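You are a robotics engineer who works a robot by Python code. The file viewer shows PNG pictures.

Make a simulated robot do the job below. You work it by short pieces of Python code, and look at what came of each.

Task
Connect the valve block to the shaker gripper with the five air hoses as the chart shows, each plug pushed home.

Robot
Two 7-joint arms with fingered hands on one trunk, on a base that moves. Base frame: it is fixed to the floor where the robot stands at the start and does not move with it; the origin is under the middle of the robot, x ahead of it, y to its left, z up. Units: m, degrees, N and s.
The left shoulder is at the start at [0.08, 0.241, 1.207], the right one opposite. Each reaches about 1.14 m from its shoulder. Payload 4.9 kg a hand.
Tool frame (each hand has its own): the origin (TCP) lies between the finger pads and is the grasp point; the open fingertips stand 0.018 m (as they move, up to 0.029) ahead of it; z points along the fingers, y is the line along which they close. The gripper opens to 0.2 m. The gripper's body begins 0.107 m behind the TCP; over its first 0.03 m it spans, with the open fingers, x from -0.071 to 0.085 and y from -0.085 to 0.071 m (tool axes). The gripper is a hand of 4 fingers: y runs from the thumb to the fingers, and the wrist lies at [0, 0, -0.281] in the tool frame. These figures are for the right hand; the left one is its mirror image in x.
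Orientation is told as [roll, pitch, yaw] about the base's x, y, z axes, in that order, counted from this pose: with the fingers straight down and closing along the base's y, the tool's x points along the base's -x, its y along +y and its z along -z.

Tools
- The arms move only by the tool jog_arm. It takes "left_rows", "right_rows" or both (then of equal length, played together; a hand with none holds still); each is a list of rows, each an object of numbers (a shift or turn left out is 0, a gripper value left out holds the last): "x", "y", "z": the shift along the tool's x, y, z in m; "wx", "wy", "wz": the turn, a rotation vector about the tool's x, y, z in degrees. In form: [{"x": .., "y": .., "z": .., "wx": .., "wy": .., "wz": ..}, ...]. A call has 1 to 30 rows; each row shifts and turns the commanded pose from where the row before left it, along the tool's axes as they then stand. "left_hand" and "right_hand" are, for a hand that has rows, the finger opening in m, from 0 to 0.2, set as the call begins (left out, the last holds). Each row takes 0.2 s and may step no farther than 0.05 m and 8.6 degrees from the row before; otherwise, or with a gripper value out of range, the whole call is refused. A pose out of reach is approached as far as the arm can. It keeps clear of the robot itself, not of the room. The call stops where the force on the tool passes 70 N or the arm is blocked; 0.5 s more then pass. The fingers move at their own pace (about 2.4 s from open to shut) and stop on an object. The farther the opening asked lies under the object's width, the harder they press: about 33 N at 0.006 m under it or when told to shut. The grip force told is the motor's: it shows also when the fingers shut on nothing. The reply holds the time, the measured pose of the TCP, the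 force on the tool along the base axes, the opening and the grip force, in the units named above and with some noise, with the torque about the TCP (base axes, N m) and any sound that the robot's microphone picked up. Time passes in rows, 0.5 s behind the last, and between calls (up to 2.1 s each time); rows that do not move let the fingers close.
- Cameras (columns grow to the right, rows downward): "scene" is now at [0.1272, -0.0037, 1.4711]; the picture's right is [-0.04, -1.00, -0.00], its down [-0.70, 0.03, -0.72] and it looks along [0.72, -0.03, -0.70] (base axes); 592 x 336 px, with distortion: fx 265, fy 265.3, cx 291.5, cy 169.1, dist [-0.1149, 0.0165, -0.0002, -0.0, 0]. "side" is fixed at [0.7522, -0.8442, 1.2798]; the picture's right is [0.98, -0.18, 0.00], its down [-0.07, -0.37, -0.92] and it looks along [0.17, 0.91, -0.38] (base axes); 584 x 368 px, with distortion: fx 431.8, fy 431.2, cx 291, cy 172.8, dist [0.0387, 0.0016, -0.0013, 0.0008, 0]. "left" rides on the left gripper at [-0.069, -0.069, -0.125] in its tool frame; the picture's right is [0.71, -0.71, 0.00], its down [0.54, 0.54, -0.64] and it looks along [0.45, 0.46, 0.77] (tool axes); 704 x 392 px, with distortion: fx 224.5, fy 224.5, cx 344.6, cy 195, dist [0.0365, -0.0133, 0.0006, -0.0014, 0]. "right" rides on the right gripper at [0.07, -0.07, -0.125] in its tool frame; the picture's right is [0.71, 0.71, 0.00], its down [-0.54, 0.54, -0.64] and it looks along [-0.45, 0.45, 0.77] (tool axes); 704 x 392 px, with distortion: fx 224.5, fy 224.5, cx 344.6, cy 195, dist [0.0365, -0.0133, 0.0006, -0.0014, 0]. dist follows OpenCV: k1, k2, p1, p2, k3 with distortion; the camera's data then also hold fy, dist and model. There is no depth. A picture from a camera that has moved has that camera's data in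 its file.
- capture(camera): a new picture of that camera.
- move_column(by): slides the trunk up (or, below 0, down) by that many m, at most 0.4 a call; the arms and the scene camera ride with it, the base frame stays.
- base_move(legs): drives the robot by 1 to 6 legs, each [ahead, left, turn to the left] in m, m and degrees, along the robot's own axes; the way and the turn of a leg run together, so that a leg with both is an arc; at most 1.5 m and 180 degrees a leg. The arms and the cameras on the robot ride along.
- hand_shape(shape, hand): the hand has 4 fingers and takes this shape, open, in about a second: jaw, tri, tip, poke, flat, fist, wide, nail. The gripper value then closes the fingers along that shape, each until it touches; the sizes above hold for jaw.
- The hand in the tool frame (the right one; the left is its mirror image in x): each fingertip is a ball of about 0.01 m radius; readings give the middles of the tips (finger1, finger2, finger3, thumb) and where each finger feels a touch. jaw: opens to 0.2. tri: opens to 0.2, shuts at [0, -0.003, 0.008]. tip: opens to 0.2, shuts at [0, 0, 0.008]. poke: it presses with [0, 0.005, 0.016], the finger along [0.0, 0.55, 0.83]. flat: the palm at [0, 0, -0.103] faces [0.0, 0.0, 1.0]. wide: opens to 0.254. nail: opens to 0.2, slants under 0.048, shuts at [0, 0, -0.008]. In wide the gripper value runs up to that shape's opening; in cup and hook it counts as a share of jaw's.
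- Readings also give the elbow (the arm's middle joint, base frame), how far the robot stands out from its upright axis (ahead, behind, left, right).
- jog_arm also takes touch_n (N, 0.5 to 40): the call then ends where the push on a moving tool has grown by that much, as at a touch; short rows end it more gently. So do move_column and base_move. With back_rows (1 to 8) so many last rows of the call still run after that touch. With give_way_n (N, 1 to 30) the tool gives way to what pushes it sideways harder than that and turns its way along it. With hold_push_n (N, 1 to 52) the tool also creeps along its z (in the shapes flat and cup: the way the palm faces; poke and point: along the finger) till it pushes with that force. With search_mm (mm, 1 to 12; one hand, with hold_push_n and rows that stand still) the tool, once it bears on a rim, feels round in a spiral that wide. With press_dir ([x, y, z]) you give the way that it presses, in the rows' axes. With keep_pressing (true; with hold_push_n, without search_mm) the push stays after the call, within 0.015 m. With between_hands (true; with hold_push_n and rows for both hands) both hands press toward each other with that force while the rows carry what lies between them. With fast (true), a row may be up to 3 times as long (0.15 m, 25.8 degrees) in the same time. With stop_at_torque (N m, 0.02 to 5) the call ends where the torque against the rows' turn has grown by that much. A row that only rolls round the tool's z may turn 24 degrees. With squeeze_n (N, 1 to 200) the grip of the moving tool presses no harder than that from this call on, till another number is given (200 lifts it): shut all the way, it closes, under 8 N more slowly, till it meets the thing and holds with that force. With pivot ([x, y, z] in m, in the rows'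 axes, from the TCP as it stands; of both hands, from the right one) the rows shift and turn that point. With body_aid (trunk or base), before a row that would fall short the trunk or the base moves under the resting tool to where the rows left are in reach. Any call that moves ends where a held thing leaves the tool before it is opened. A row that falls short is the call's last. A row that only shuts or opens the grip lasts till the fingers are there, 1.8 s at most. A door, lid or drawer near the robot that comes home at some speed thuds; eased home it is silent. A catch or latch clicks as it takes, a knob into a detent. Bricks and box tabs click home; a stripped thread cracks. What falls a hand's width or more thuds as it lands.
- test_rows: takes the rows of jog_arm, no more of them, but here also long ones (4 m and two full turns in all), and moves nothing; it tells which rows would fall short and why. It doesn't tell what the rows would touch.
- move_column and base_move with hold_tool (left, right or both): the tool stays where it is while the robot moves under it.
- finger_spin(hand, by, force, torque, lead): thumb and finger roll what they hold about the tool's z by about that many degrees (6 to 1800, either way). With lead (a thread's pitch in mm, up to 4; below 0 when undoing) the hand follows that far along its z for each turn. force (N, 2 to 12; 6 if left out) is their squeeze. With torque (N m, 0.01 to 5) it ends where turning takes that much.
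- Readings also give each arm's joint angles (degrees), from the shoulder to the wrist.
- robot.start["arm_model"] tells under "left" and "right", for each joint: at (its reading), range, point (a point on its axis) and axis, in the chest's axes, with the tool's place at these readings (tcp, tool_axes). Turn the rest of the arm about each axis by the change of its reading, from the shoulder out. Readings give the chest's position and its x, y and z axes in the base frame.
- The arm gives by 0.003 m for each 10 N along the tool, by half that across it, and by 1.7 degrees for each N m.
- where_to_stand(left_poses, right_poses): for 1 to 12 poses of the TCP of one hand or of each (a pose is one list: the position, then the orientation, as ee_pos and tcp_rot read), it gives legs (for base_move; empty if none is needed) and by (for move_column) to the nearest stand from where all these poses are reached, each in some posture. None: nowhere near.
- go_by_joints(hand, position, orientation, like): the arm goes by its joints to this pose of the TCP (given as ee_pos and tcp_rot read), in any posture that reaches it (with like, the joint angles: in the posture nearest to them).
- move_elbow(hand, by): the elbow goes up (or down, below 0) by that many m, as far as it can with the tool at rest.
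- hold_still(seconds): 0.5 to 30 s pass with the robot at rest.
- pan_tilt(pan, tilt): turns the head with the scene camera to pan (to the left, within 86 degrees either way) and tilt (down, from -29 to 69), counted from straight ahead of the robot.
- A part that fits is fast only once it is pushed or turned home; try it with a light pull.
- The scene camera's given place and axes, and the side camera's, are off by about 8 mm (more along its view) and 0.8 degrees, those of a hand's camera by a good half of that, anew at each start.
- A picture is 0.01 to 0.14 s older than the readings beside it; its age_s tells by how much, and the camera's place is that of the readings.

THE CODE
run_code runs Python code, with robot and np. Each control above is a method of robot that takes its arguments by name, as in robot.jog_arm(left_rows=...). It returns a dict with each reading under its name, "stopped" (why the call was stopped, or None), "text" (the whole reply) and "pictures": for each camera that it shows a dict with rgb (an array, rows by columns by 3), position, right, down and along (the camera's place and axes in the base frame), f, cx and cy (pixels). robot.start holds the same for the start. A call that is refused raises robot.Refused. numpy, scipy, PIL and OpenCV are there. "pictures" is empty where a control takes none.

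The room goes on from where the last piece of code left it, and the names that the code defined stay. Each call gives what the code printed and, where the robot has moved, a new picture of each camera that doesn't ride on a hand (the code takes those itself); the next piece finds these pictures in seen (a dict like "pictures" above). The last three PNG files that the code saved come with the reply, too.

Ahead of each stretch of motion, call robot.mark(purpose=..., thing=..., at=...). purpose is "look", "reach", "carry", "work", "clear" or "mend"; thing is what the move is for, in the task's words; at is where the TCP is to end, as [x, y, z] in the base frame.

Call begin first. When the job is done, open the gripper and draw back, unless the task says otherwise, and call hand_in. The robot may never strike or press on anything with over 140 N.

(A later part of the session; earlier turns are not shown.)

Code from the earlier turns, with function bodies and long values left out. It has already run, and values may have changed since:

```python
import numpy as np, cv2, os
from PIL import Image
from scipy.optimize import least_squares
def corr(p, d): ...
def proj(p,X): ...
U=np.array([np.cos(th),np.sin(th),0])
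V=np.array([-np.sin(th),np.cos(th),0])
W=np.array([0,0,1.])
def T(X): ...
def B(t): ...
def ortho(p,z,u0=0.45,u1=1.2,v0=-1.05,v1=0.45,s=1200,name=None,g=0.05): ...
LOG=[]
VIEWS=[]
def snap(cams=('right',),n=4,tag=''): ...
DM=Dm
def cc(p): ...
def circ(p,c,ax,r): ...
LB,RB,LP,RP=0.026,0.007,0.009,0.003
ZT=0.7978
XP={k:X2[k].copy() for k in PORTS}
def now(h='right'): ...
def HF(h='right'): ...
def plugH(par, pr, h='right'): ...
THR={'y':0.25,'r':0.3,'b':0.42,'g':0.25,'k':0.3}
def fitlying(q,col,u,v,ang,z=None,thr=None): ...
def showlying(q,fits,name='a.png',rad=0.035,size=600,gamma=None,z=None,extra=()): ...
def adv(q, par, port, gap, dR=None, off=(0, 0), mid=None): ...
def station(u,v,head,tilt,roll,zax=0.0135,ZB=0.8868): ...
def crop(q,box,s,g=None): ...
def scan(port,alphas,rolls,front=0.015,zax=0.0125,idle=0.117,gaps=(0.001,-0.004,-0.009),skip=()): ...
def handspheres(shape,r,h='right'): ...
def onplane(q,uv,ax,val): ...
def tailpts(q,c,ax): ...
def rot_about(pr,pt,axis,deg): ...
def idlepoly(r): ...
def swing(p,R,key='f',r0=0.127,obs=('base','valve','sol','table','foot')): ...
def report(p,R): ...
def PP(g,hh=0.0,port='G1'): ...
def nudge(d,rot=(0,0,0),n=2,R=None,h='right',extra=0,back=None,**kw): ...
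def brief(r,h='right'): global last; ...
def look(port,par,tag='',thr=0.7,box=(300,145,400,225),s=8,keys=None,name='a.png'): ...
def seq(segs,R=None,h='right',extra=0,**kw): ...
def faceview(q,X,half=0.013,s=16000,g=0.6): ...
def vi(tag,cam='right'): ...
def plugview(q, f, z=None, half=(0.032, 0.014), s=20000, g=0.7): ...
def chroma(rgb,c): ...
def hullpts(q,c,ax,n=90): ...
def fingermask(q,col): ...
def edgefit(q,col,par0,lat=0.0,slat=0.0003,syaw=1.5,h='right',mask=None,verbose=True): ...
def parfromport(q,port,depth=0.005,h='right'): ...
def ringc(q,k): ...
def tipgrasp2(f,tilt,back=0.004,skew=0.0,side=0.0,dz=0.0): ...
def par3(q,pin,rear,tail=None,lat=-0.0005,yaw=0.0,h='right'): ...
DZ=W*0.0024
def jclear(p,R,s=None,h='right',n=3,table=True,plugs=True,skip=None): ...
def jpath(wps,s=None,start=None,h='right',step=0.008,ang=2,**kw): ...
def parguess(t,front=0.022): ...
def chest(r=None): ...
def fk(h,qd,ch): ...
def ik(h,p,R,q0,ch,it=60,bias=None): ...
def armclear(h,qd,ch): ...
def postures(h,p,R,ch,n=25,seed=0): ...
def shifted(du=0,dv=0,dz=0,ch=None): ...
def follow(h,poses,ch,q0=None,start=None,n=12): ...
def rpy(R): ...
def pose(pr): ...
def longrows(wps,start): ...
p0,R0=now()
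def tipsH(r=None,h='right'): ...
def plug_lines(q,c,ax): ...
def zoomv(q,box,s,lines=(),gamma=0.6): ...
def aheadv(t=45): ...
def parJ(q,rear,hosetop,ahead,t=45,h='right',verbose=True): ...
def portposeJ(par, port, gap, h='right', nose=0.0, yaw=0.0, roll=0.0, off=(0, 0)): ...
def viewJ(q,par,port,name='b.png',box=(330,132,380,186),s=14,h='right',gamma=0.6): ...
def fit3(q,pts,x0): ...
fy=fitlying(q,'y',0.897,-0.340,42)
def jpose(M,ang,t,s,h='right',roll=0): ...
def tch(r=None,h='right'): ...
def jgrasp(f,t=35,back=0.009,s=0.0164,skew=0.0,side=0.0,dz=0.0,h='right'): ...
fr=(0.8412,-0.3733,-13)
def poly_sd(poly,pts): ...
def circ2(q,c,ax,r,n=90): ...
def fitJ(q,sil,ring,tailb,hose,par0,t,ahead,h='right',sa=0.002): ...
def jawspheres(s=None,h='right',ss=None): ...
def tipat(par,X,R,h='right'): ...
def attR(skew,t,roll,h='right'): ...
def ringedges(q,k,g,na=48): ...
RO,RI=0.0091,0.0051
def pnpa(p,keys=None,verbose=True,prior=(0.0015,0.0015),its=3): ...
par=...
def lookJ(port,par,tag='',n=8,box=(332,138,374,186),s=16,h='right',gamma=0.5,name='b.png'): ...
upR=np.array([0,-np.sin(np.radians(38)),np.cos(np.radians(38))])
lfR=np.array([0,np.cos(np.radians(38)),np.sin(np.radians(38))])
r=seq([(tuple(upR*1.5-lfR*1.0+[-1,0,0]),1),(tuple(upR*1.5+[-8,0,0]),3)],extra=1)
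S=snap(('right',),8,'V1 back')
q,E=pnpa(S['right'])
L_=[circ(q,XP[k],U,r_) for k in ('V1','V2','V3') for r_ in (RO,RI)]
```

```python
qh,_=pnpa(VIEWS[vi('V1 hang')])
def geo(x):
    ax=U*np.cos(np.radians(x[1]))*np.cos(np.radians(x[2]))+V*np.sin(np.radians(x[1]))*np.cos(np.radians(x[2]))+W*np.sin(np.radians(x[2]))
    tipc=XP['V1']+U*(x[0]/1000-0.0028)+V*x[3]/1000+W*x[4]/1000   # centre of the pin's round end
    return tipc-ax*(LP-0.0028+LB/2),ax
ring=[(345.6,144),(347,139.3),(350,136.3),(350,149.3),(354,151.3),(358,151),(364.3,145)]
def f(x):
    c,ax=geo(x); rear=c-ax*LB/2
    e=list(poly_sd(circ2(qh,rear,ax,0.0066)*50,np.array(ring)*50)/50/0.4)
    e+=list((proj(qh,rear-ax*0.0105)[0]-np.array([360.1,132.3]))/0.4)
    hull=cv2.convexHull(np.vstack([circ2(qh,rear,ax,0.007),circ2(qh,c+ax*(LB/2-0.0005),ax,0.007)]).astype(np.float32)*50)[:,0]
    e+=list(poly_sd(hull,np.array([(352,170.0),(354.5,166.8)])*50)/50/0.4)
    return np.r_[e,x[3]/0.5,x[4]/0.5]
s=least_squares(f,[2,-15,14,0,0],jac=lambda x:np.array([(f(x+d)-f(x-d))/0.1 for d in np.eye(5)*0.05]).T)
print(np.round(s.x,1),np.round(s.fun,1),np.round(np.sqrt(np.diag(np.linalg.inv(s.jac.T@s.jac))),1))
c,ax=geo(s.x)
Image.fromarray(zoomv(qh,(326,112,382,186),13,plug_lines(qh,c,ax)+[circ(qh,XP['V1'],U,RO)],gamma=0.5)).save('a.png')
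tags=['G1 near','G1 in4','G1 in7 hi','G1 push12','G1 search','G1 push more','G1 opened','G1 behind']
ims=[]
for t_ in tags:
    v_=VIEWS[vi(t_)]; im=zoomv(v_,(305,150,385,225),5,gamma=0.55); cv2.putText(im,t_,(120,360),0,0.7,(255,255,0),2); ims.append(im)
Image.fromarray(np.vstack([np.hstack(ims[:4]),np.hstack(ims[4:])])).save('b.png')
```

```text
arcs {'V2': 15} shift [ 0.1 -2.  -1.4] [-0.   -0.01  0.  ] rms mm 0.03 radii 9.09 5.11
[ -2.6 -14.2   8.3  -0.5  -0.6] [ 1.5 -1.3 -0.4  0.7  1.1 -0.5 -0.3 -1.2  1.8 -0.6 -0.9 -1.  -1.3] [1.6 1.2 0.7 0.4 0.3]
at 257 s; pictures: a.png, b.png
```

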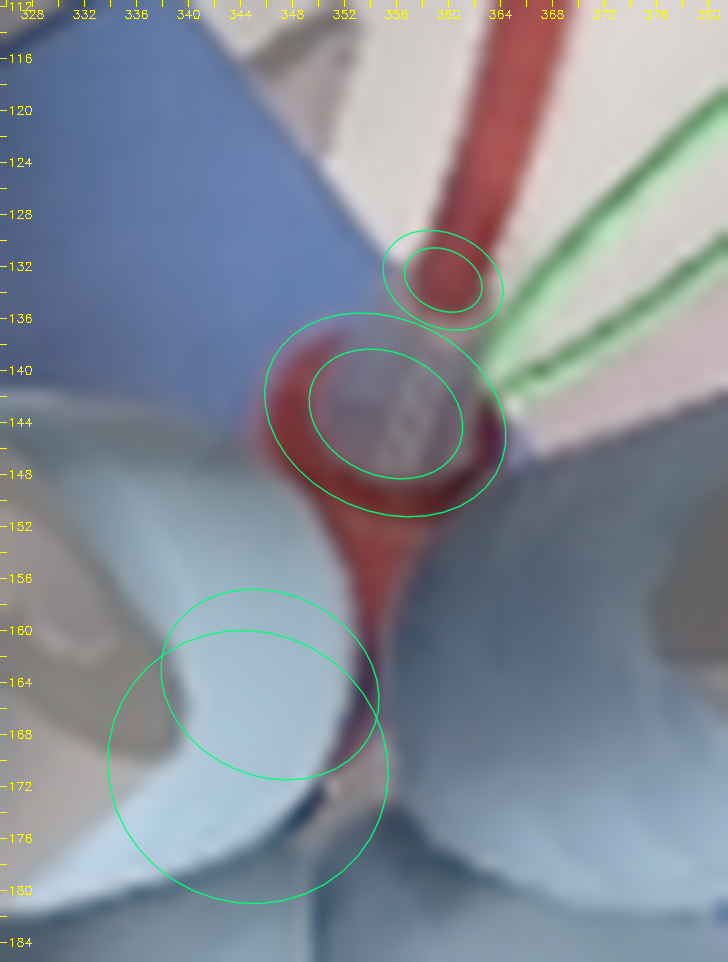

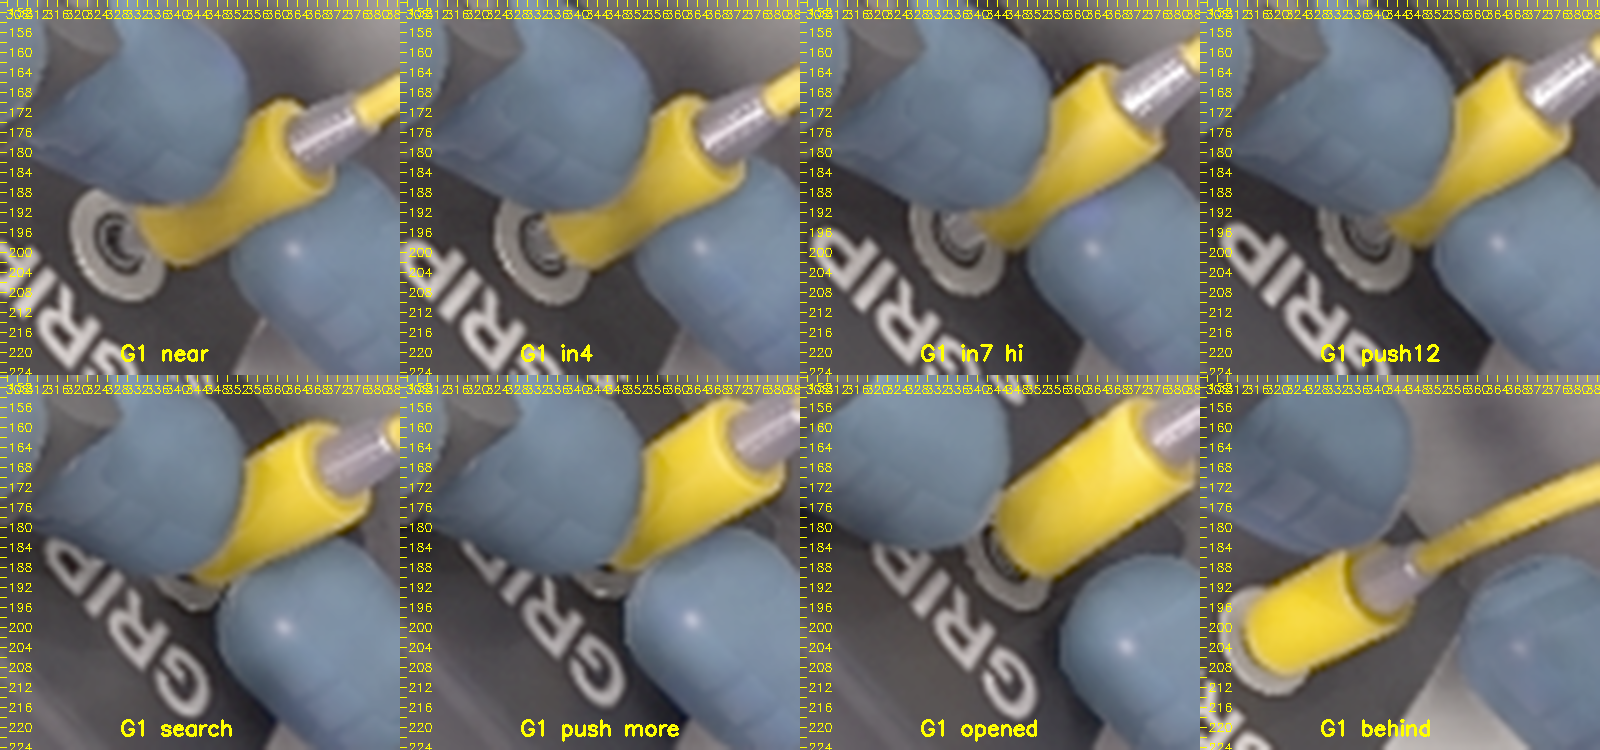

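```python
import types
names=[k for k,v in globals().items() if not k.startswith('_') and not isinstance(v,types.ModuleType)]
print(len(LOG), type(LOG[0]))
l=LOG[-1]
print(l.keys() if isinstance(l,dict) else l)
print(last['text'][:2500])
snap(['scene','side','right'],2,'c113')
print(VIEWS[-1].keys())
```

```text
115 <class 'dict'>
dict_keys(['stopped', 'text', 'time_s', 'left_ee_pos', 'left_tcp_rot', 'left_force', 'left_moment', 'left_opening', 'left_gripper_force', 'left_shape', 'left_fingertips', 'left_joint angles', 'left_elbow', 'right_ee_pos', 'right_tcp_rot', 'right_force', 'right_moment', 'right_opening', 'right_gripper_force', 'right_shape', 'right_fingertips', 'right_joint angles', 'right_elbow', "right joints allow a turn about the tool's z of", 'trunk travel left (down, up)', 'robot x, y, heading', 'stands out', 'chest position', 'chest axes', 'head pan, tilt', 'stopped in row 4 (right hand)', 'pictures'])
time_s: 257.5
left_ee_pos: [0.8271, 0.4261, 1.2774]
left_tcp_rot: [0.1, 0.1, 28.6]
left_force: [0.4, -0.2, -0.6]
left_moment: [0.02, 0.03, 0.01]
left_opening: 0.1999
left_gripper_force: 0.0
left_shape: jaw
left_fingertips: [[-0.1101, 0.0001, 0.0074], [-0.0005, 0.1102, 0.0073], [0.1102, -0.0002, 0.0078], [0.0007, -0.1093, 0.0078]]
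left_joint angles: [45.9, 106.4, -78.0, 75.7, -76.7, 105.1, -56.6]
left_elbow: [0.4236, 0.4169, 1.4445]
right_ee_pos: [0.9418, 0.2187, 0.8632]
right_tcp_rot: [56.0, 1.6, -22.7]
right_force: [0.1, 0.5, 0.0]
right_moment: [0.01, 0.02, -0.01]
right_opening: 0.0165
right_gripper_force: 0.0
right_shape: jaw
right_fingertips: [[0.0175, -0.0001, 0.008], [-0.0003, 0.0176, 0.008], [-0.0173, 0.0012, 0.0081], [-0.0003, -0.0174, 0.0076]]
right_joint angles: [23.0, 20.8, -54.7, 101.2, 20.9, -56.2, -1.2]
right_elbow: [0.6803, -0.3578, 0.9008]
right joints allow a turn about the tool's z of: [190.0, -310.0]
trunk travel left (down, up): [-0.328, 0.512]
robot x, y, heading: [0.314, -0.2328, 28.6]
stands out: [0.886, 0.3, 0.6, 0.355]
chest position: [0.3198, -0.2306, 1.3095]
chest axes: [[0.878, 0.4786, -0.0048], [-0.4786, 0.878, -0.0014], [0.0035, 0.0035, 1.0]]
head pan, tilt: [-2.1, 43.8]
stopped in row 4 (right hand): the held thing left the tool; the commanded pose is now the measured one
dict_keys(['position', 'right', 'down', 'along', 'f', 'cx', 'cy', 'fy', 'dist', 'model', 'age_s', 'rgb', 'spread', 'cam', 'tag', 'read'])
at 257 s; pictures: none, as the robot has not moved
```

```python
for i,l in enumerate(LOG):
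    if i<62: continue
    try:
        tp=np.array(l['right_fingertips'])*1000
        print(i,l['time_s'],l['right_shape'],'op%.1f F%.1f'%(l['right_opening']*1000,l['right_gripper_force']),'z%.4f'%l['right_ee_pos'][2],np.round(tp[[0,3]],1).tolist(),np.round(tp[[1,2]],1).tolist() if l['right_shape']=='jaw' else np.round(tp[1],1).tolist(),(l['stopped'] or '')[:30])
    except Exception as e: print(i,'err',e)
from PIL import Image
for c in ['scene','side','right']:
    q=VIEWS[vi('c113',c)] if isinstance(vi('c113',c),(int,np.integer)) else vi('c113',c)
    im=Image.fromarray(np.clip(q['rgb'],0,255).astype('uint8')); im=im.resize((im.width*2,im.height*2),Image.LANCZOS); im.save('v_%s.png'%c)
```

```text
62 132.8 nail op7.0 F4.1 z0.8433 [[125.4, 0.5, 0.9], [-0.3, -11.8, -9.4]] [0.1, 12.9, -8.1] 
63 134.1 nail op6.8 F12.1 z0.8431 [[117.3, 0.1, 5.7], [-0.3, -11.8, -9.4]] [0.1, 12.9, -8.1] 
64 135.4 nail op6.1 F12.0 z0.8438 [[114.5, 0.1, 6.3], [-0.3, -11.8, -9.4]] [1.3, 13.5, -7.8] 
65 142.0 nail op6.1 F12.3 z0.8518 [[114.5, 0.1, 6.3], [0.4, -13.6, -6.7]] [-1.0, 12.8, -9.1] 
66 143.2 nail op5.8 F12.3 z0.8528 [[114.5, 0.1, 6.3], [0.4, -13.6, -6.7]] [1.2, 11.4, -9.1] 
67 146.2 nail op20.9 F0.1 z0.8525 [[143.0, -0.6, -9.5], [-0.1, -20.8, -8.1]] [-0.2, 19.8, -8.7] 
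68 147.9 nail op20.9 F0.2 z0.8492 [[144.9, -0.4, -11.9], [-0.1, -20.8, -8.1]] [-0.2, 19.8, -8.7] 
69 149.4 nail op7.0 F19.5 z0.8490 [[130.5, 0.1, 0.0], [0.7, -14.2, -8.4]] [0.9, 13.4, -8.3] 
70 151.4 nail op6.2 F20.6 z0.8521 [[117.7, 1.0, 4.0], [0.7, -14.2, -8.4]] [4.1, 13.5, -7.7] stopped in row 8 (right hand):
71 155.0 nail op19.5 F0.0 z0.8463 [[146.0, -0.1, -12.9], [0.0, -19.9, -8.5]] [-0.4, 19.7, -7.7] 
72 157.7 nail op0.0 F19.5 z0.8510 [[126.0, -0.5, 1.9], [-0.4, -8.3, -7.5]] [1.2, 9.9, -8.4] 
73 161.5 nail op16.2 F0.1 z0.8486 [[145.3, -0.4, -12.5], [-0.3, -18.1, -7.3]] [-0.1, 17.4, -7.6] 
74 163.1 nail op0.1 F2.2 z0.8489 [[138.7, -0.1, -7.2], [-0.8, -9.9, -7.1]] [0.0, 10.5, -5.7] 
75 164.4 nail op0.1 F1.6 z0.8497 [[138.3, 0.1, -7.6], [-0.8, -9.9, -7.1]] [1.4, 11.3, -6.3] 
76 167.8 nail op0.1 F2.0 z0.8476 [[138.3, 0.1, -7.6], [-0.8, -9.9, -7.1]] [1.4, 11.3, -6.3] 
77 171.5 nail op0.1 F1.9 z0.8478 [[138.3, 0.1, -7.6], [-0.8, -9.9, -7.1]] [1.4, 11.3, -6.3] 
78 174.6 nail op29.2 F0.1 z0.8847 [[146.4, -0.1, -13.4], [-0.3, -25.4, -7.0]] [0.5, 25.3, -8.0] 
79 175.5 tip op189.3 F0.1 z0.8847 [[146.4, -0.1, -13.4], [0.0, -106.7, 8.3]] [-0.5, 108.1, 9.0] 
80 178.2 tip op41.0 F0.0 z0.8378 [[146.4, -0.1, -13.4], [-0.1, -36.6, 8.2]] [0.7, 25.6, 8.9] 
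81 180.2 tip op24.2 F0.0 z0.8194 [[144.8, 0.3, -13.2], [-0.1, -20.4, 8.2]] [-0.1, 22.2, 7.8] stopped in row 6 (right hand):
82 181.7 tip op10.1 F14.3 z0.8194 [[132.8, 0.0, -3.3], [-0.3, -13.5, 6.7]] [-0.2, 13.3, 7.6] 
83 183.4 tip op10.1 F13.9 z0.8635 [[116.3, -0.3, 5.4], [-0.3, -13.5, 6.7]] [-0.2, 13.3, 7.6] 
84 183.4 tip op10.1 F13.9 z0.8635 [[116.3, -0.3, 5.4], [-0.3, -13.5, 6.7]] [-0.2, 13.3, 7.6] 
85 186.0 tip op10.1 F14.5 z0.8994 [[116.3, -0.3, 5.4], [-0.3, -13.5, 6.7]] [-0.2, 13.3, 7.6] 
86 188.6 tip op8.9 F2.9 z0.8733 [[131.3, 0.6, -1.8], [0.0, -10.9, 6.5]] [0.1, 9.5, 5.6] stopped in row 10 (right hand)
87 201.7 tip op0.2 F3.4 z0.9233 [[138.1, -0.6, -4.8], [-0.3, -5.4, 8.7]] [0.2, 8.9, 8.9] 
88 202.6 jaw op190.7 F0.1 z0.9215 [[112.5, -0.9, 7.4], [-0.5, -106.3, 10.3]] [[-0.6, 100.3, 11.1], [-111.0, 0.9, 7.8]] 
89 205.8 jaw op13.1 F6.7 z0.8389 [[11.0, -1.7, 7.1], [0.2, -16.0, 6.7]] [[-0.3, 12.2, 7.0], [-11.3, -0.9, 6.6]] 
90 205.8 jaw op13.1 F6.7 z0.8389 [[11.0, -1.7, 7.1], [0.2, -16.0, 6.7]] [[-0.3, 12.2, 7.0], [-11.3, -0.9, 6.6]] 
91 207.8 jaw op5.6 F0.0 z0.8250 [[13.0, -0.3, 7.6], [0.3, -12.1, 8.3]] [[0.2, 12.9, 9.3], [-13.7, 0.3, 8.7]] stopped in row 7 (right hand):
92 210.7 jaw op5.7 F0.0 z0.8222 [[13.0, -0.3, 7.6], [0.3, -12.1, 8.3]] [[0.2, 12.9, 9.3], [-13.7, 0.3, 8.7]] 
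93 217.0 jaw op36.6 F0.1 z0.8848 [[26.5, -0.2, 7.8], [0.6, -28.3, 8.3]] [[0.1, 27.4, 7.7], [-27.9, 0.0, 8.1]] 
94 219.2 jaw op36.6 F0.0 z0.8396 [[26.5, -0.2, 7.8], [0.6, -28.3, 8.3]] [[0.1, 27.4, 7.7], [-27.9, 0.0, 8.1]] 
95 221.2 jaw op29.2 F0.0 z0.8279 [[24.5, -0.2, 8.2], [-0.5, -23.9, 7.7]] [[-0.6, 23.2, 7.9], [-23.9, 0.3, 8.2]] stopped in row 7 (right hand):
96 222.7 jaw op14.3 F11.1 z0.8251 [[18.1, 2.8, 6.3], [0.2, -16.3, 6.0]] [[2.9, 8.0, 5.8], [-5.5, -2.9, 6.4]] 
97 224.1 jaw op11.9 F7.6 z0.8647 [[17.6, 2.4, 7.2], [-0.2, -18.1, 6.5]] [[2.3, 7.9, 7.4], [-7.2, -2.7, 7.1]] 
98 228.2 jaw op4.8 F9.9 z0.8843 [[11.8, -1.3, 9.5], [-0.1, -18.9, 7.7]] [[0.0, 9.9, 9.7], [-9.3, -1.9, 10.1]] stopped in row 19 (right hand)
99 230.3 jaw op14.6 F0.0 z0.8408 [[16.0, 0.3, 7.8], [-0.2, -17.4, 8.5]] [[0.3, 15.6, 8.3], [-16.7, -0.2, 8.6]] 
100 232.4 jaw op14.7 F0.0 z0.8333 [[15.5, 0.3, 8.3], [-0.2, -17.4, 8.5]] [[0.3, 15.6, 8.3], [-16.7, -0.2, 8.6]] 
101 234.5 jaw op15.3 F5.1 z0.8321 [[10.1, -0.3, 5.3], [-0.4, -13.0, 5.1]] [[-0.5, 9.6, 3.8], [-10.4, -0.9, 4.0]] 
102 235.5 jaw op36.1 F0.0 z0.8398 [[27.7, -0.1, 8.3], [0.3, -26.9, 8.0]] [[-0.7, 27.9, 8.1], [-26.9, -0.3, 8.2]] 
103 237.9 jaw op29.8 F0.1 z0.8286 [[24.6, -0.4, 8.4], [-0.1, -24.0, 8.6]] [[0.1, 25.4, 8.1], [-24.0, 0.9, 7.5]] stopped in row 8 (right hand):
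104 237.9 jaw op29.8 F0.1 z0.8286 [[24.6, -0.4, 8.4], [-0.1, -24.0, 8.6]] [[0.1, 25.4, 8.1], [-24.0, 0.9, 7.5]] stopped in row 8 (right hand):
105 239.6 jaw op22.2 F15.7 z0.8227 [[15.5, 4.8, 4.5], [-0.3, -15.3, 5.3]] [[-0.1, 10.0, 2.0], [-10.1, -1.2, 2.5]] 
106 241.5 jaw op19.2 F0.0 z0.8525 [[18.9, 0.0, 7.6], [-0.1, -18.9, 7.9]] [[1.0, 19.3, 7.9], [-18.3, 0.0, 8.4]] stopped in row 5 (right hand):
107 243.9 jaw op30.5 F0.0 z0.8282 [[25.2, 0.1, 7.6], [-0.7, -23.7, 8.6]] [[0.1, 24.1, 8.1], [-24.6, 0.3, 7.8]] stopped in row 9 (right hand):
108 245.5 jaw op23.0 F4.2 z0.8217 [[18.8, 5.8, 5.1], [-0.1, -15.5, 4.2]] [[-0.2, 13.4, 3.7], [-14.5, -2.3, 3.7]] 
109 247.2 jaw op20.8 F8.4 z0.8313 [[16.9, 3.8, 6.2], [-0.1, -17.1, 7.0]] [[1.2, 10.2, 4.6], [-11.6, -0.9, 2.6]] 
110 250.2 jaw op20.8 F8.3 z0.8312 [[16.3, 3.5, 6.3], [0.1, -16.8, 6.7]] [[1.7, 9.9, 3.0], [-11.6, -0.9, 2.6]] 
111 253.6 jaw op19.7 F8.1 z0.8621 [[16.2, 5.6, 6.1], [-0.1, -15.8, 6.9]] [[0.2, 10.0, 3.3], [-11.6, -0.9, 2.6]] 
112 254.5 jaw op19.7 F7.7 z0.8620 [[16.2, 5.6, 6.1], [-0.1, -15.8, 6.9]] [[0.2, 10.0, 3.3], [-11.6, -0.9, 2.6]] 
113 256.4 jaw op19.2 F11.8 z0.8619 [[13.4, 2.7, 4.8], [-0.2, -14.5, 5.3]] [[0.0, 7.8, 3.6], [-11.3, -1.4, 2.9]] stopped in row 7 (right hand):
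114 257.5 jaw op16.5 F0.0 z0.8632 [[17.5, -0.1, 8.0], [-0.3, -17.4, 7.6]] [[-0.3, 17.6, 8.0], [-17.3, 1.2, 8.1]] stopped in row 4 (right hand):
at 257 s; pictures: v_scene.png, v_side.png, v_right.png
```

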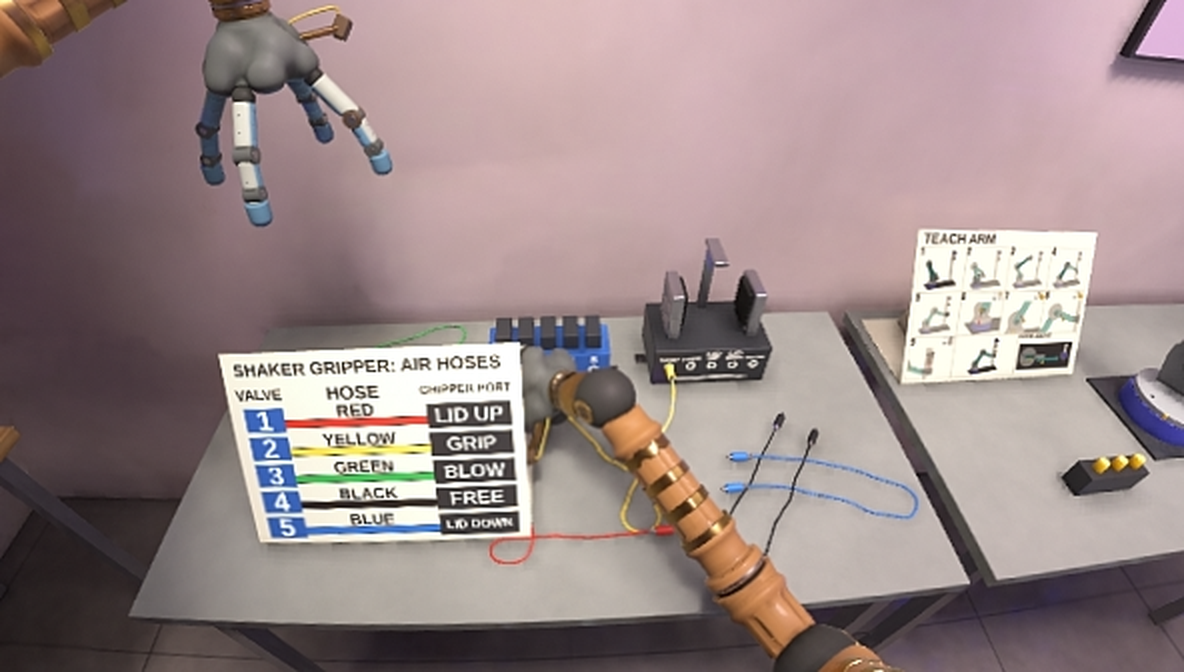

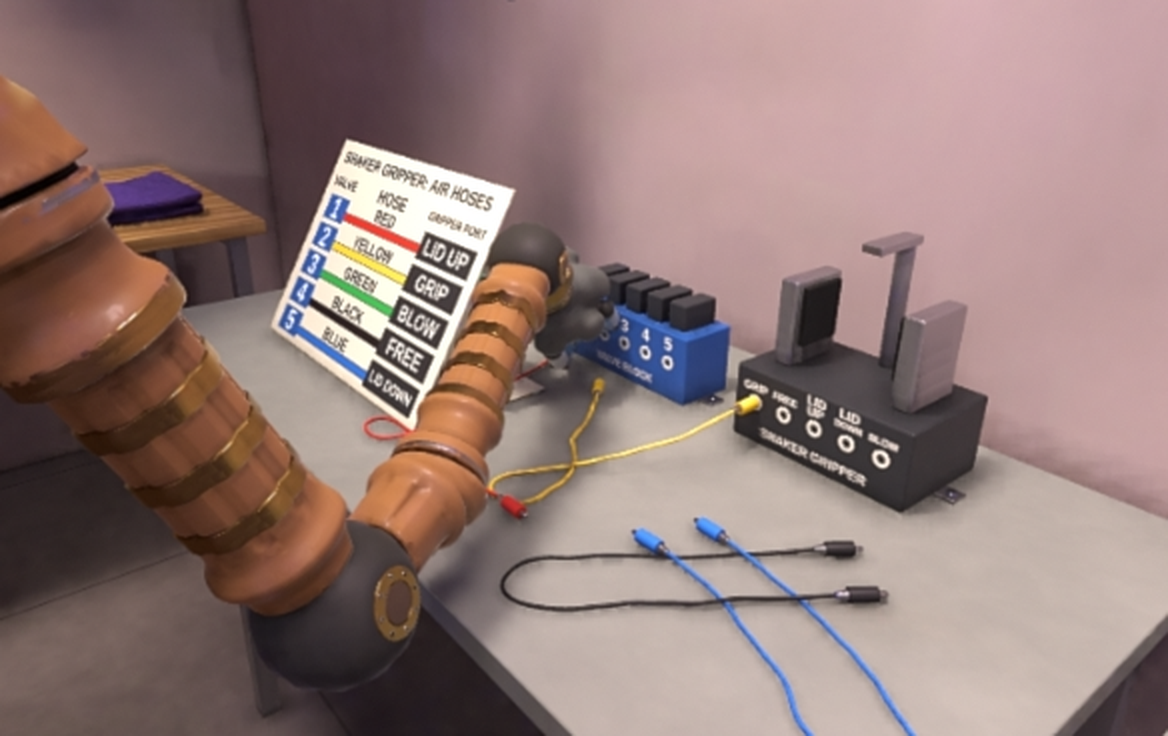

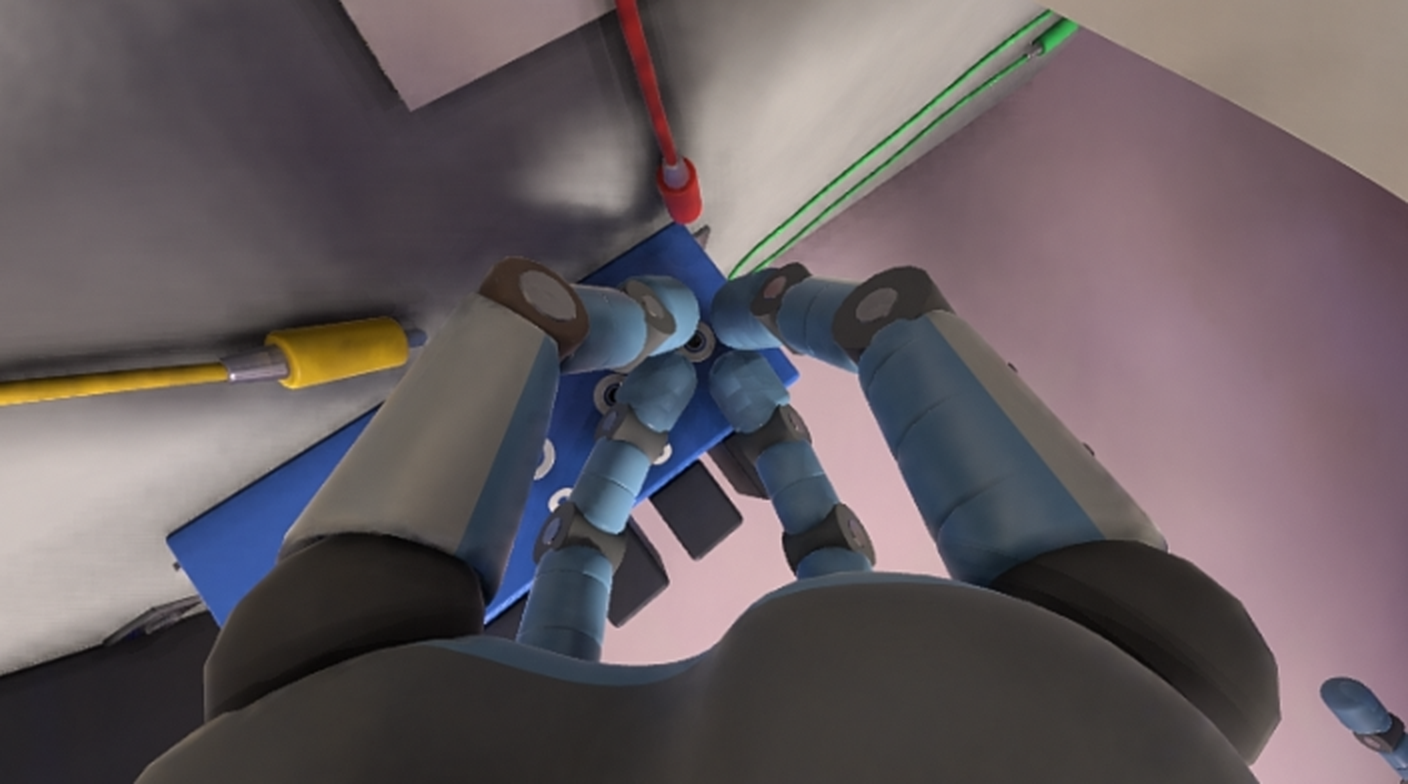

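```python
import inspect
print('par',par)
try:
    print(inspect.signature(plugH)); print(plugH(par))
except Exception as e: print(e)
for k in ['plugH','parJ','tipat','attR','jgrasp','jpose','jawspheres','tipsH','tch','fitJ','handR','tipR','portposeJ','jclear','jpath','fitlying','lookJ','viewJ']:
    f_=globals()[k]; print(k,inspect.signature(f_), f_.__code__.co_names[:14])
for i in [105,108,109,110,111,112,113]:
    t=LOG[i]['text']; j=t.find('touch'); 
    print(i,[ln[:260] for ln in t.split('\n') if 'touch' in ln and 'stopped' not in ln])
print([ (i,v['tag'],v['cam']) for i,v in enumerate(VIEWS) if v['cam']=='right'][-30:])
```

```text
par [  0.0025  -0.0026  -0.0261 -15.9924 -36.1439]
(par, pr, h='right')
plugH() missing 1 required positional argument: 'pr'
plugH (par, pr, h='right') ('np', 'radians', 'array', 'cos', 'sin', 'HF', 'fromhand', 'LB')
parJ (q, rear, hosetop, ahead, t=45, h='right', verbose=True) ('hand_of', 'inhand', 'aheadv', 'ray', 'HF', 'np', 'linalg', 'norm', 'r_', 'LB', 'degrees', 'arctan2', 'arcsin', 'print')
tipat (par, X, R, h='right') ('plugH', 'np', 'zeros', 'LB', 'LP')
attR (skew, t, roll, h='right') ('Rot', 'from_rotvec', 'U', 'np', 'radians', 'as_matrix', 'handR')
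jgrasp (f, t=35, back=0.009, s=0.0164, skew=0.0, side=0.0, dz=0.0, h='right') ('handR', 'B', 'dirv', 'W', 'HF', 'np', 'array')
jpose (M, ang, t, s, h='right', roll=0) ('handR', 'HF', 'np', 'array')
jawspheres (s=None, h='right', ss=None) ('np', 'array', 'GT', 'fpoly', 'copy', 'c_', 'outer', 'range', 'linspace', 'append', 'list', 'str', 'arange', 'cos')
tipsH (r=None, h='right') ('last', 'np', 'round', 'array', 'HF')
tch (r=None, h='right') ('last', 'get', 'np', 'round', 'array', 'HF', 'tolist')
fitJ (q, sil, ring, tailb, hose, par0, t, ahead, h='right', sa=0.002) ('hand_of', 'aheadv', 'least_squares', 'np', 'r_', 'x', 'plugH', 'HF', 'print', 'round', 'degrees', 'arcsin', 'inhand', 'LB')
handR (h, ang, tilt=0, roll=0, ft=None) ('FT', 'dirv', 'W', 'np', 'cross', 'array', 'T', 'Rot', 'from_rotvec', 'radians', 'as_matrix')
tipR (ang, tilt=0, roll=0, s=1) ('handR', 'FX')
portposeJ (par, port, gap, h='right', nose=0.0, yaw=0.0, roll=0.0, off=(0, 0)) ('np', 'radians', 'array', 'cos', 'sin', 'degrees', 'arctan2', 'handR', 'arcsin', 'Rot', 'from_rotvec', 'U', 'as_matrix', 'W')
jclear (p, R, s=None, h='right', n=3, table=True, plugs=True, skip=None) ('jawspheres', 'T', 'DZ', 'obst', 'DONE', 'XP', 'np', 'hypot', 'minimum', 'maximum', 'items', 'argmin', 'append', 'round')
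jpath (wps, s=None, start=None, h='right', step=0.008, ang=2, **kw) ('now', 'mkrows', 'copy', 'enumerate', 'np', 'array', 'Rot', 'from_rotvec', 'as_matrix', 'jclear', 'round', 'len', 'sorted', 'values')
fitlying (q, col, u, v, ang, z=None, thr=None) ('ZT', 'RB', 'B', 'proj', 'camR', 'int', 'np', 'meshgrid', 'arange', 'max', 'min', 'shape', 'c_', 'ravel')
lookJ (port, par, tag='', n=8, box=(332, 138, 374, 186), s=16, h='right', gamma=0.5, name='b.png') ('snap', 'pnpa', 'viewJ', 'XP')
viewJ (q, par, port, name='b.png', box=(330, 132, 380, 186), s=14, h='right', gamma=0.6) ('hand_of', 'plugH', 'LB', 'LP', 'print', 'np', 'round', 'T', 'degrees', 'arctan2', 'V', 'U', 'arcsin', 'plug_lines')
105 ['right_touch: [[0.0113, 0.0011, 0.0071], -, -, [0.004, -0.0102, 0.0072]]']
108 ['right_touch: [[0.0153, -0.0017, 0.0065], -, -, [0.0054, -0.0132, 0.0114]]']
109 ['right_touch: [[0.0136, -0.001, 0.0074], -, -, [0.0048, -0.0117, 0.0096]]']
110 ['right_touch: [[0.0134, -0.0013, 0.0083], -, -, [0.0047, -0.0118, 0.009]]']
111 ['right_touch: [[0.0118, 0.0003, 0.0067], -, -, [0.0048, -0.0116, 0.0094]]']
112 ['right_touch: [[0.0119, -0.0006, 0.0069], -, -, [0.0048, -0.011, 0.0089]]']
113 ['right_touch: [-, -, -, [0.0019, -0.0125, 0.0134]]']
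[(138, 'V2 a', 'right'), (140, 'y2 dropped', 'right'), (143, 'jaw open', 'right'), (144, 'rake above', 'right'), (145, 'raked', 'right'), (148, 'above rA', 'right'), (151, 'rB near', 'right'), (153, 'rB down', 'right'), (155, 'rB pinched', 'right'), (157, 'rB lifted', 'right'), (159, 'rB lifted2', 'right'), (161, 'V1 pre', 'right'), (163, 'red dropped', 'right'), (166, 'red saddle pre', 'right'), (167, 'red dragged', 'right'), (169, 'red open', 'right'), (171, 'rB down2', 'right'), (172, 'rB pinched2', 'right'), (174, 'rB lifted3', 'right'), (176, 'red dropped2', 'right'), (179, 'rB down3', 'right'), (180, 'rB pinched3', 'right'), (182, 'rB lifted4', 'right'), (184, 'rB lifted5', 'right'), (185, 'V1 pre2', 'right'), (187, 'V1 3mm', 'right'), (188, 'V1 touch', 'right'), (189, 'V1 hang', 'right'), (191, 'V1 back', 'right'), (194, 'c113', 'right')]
at 257 s; pictures: none, as the robot has not moved
```

```python
q=VIEWS[194]
pr=pnpa(q) if False else None
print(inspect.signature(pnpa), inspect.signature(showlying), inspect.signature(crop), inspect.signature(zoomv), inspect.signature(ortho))
qc=cc(q) if 'cc' in globals() else q
fr=fitlying(qc,'red',0.93,-0.228,15); print('red',fr)
fy=fitlying(qc,'yellow',0.905,-0.34,38); print('yellow',fy)
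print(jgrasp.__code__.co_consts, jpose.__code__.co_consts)
p0,R0=now('right'); print(T(p0), jclear(p0,R0,0.016,n=5))
```

```text
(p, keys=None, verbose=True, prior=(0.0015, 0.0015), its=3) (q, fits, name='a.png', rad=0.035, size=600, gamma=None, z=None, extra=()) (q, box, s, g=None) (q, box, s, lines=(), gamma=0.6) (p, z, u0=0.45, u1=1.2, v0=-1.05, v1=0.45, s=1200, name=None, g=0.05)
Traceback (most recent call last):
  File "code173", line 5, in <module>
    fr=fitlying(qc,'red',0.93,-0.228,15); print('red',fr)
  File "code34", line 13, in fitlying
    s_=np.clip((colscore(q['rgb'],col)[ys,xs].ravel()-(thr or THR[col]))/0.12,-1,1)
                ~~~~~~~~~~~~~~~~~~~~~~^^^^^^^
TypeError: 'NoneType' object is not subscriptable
at 257 s; pictures: none, as the robot has not moved
```

```python
print(THR)
fr=fitlying(qc,'r',0.93,-0.228,15); print('red',fr)
fy=fitlying(qc,'y',0.905,-0.34,38); print('yellow',fy)
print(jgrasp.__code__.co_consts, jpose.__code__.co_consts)
p0,R0=now('right'); print(T(p0), jclear(p0,R0,0.016,n=5))
print(HF, RB, LB, LP, ZT, DZ, DM)
showlying(qc,[fr,fy])
```

```text
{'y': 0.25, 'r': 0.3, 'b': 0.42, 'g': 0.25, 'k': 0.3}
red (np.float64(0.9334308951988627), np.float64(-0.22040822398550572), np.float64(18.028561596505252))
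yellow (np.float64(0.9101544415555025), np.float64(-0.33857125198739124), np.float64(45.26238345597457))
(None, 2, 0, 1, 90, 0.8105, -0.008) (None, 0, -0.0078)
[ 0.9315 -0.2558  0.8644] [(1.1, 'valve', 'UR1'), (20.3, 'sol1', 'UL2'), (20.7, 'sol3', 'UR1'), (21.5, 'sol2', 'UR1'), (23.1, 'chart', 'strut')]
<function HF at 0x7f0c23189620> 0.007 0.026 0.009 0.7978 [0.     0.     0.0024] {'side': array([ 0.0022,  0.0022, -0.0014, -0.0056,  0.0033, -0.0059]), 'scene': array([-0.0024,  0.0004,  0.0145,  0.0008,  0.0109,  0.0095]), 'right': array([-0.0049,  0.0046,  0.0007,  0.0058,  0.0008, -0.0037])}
at 257 s; pictures: a.png
```

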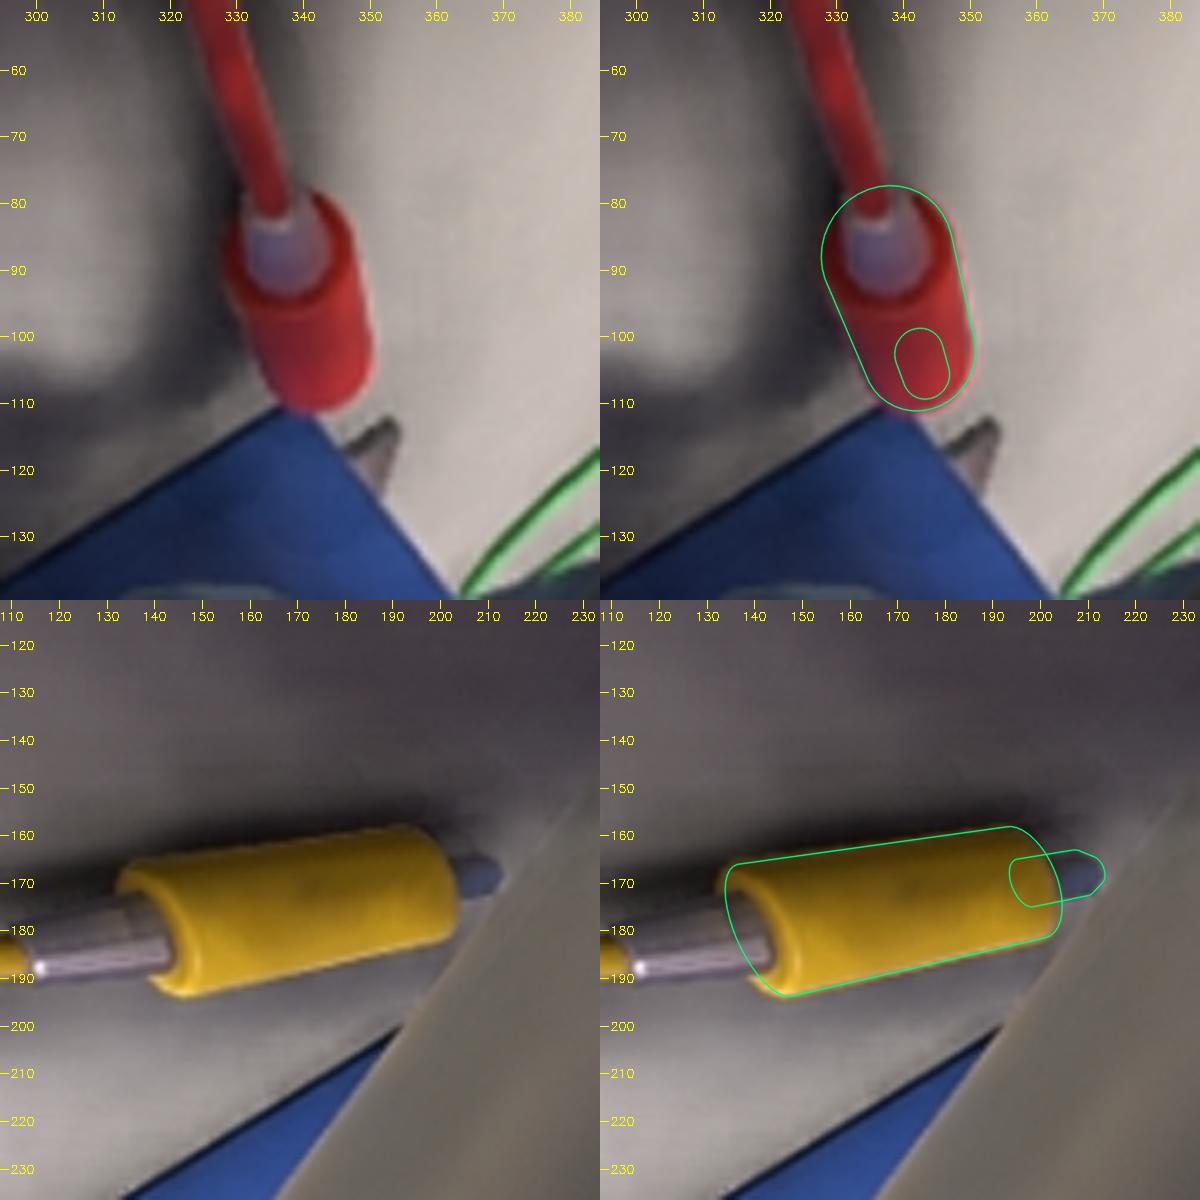

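```python
ims=[]
for i in [184,185,188,189]:
    q=VIEWS[i]
    a=np.clip(q['rgb'],0,255).astype(float)[40:220,280:420]/255
    ims.append(np.array(Image.fromarray((a**0.7*255).astype('uint8')).resize((140*5,180*5),Image.BICUBIC)))
Image.fromarray(np.vstack([np.hstack(ims[:2]),np.hstack(ims[2:])])).save('a.png')
print([ (i,v['tag'],v['cam']) for i,v in enumerate(VIEWS) if v['cam']=='right'][20:-30])
```

```text
[(53, 'station press', 'right'), (54, 'station press2', 'right'), (55, 'G1 pre2', 'right'), (57, 'G1 touch2', 'right'), (59, 'after drop2', 'right'), (62, 'above y', 'right'), (63, 'down', 'right'), (64, 'pinched', 'right'), (65, 'station above', 'right'), (70, 's41', 'right'), (73, 's43', 'right'), (74, 'stroke start', 'right'), (75, 'stroke mid', 'right'), (78, 'stroke end', 'right'), (81, 'nail open', 'right'), (84, 'nail 24', 'right'), (87, 'hook2', 'right'), (88, 'hook2 end', 'right'), (90, 'straddle', 'right'), (91, 'nail down', 'right'), (92, 'nail closed', 'right'), (93, 'nail lifted', 'right'), (95, 'idle test', 'right'), (97, 'pivot mid', 'right'), (99, 'station nail', 'right'), (101, 'station nail press', 'right'), (102, 'station nail press2', 'right'), (103, 'station nail after', 'right'), (104, 'G1 pre nail', 'right'), (106, 'G1 near', 'right'), (107, 'G1 in4', 'right'), (108, 'G1 in4 hi', 'right'), (109, 'G1 in7 hi', 'right'), (110, 'G1 sq12', 'right'), (111, 'G1 push12', 'right'), (112, 'G1 search', 'right'), (113, 'G1 push more', 'right'), (115, 'G1 opened', 'right'), (117, 'G1 regrip', 'right'), (118, 'G1 regripped', 'right'), (119, 'G1 pushed', 'right'), (120, 'G1 behind', 'right'), (121, 'G1 shoulder', 'right'), (122, 'G1 shoulder2', 'right'), (123, 'G1 shoulder3', 'right'), (124, 'G1 pulled', 'right'), (125, 'after G1', 'right'), (128, 'above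 y', 'right'), (129, 'y2 down', 'right'), (130, 'y2 pinched', 'right'), (131, 'y2 lifted', 'right'), (132, 'y2 held', 'right'), (135, 'y2 above V2', 'right')]
at 257 s; pictures: a.png
```

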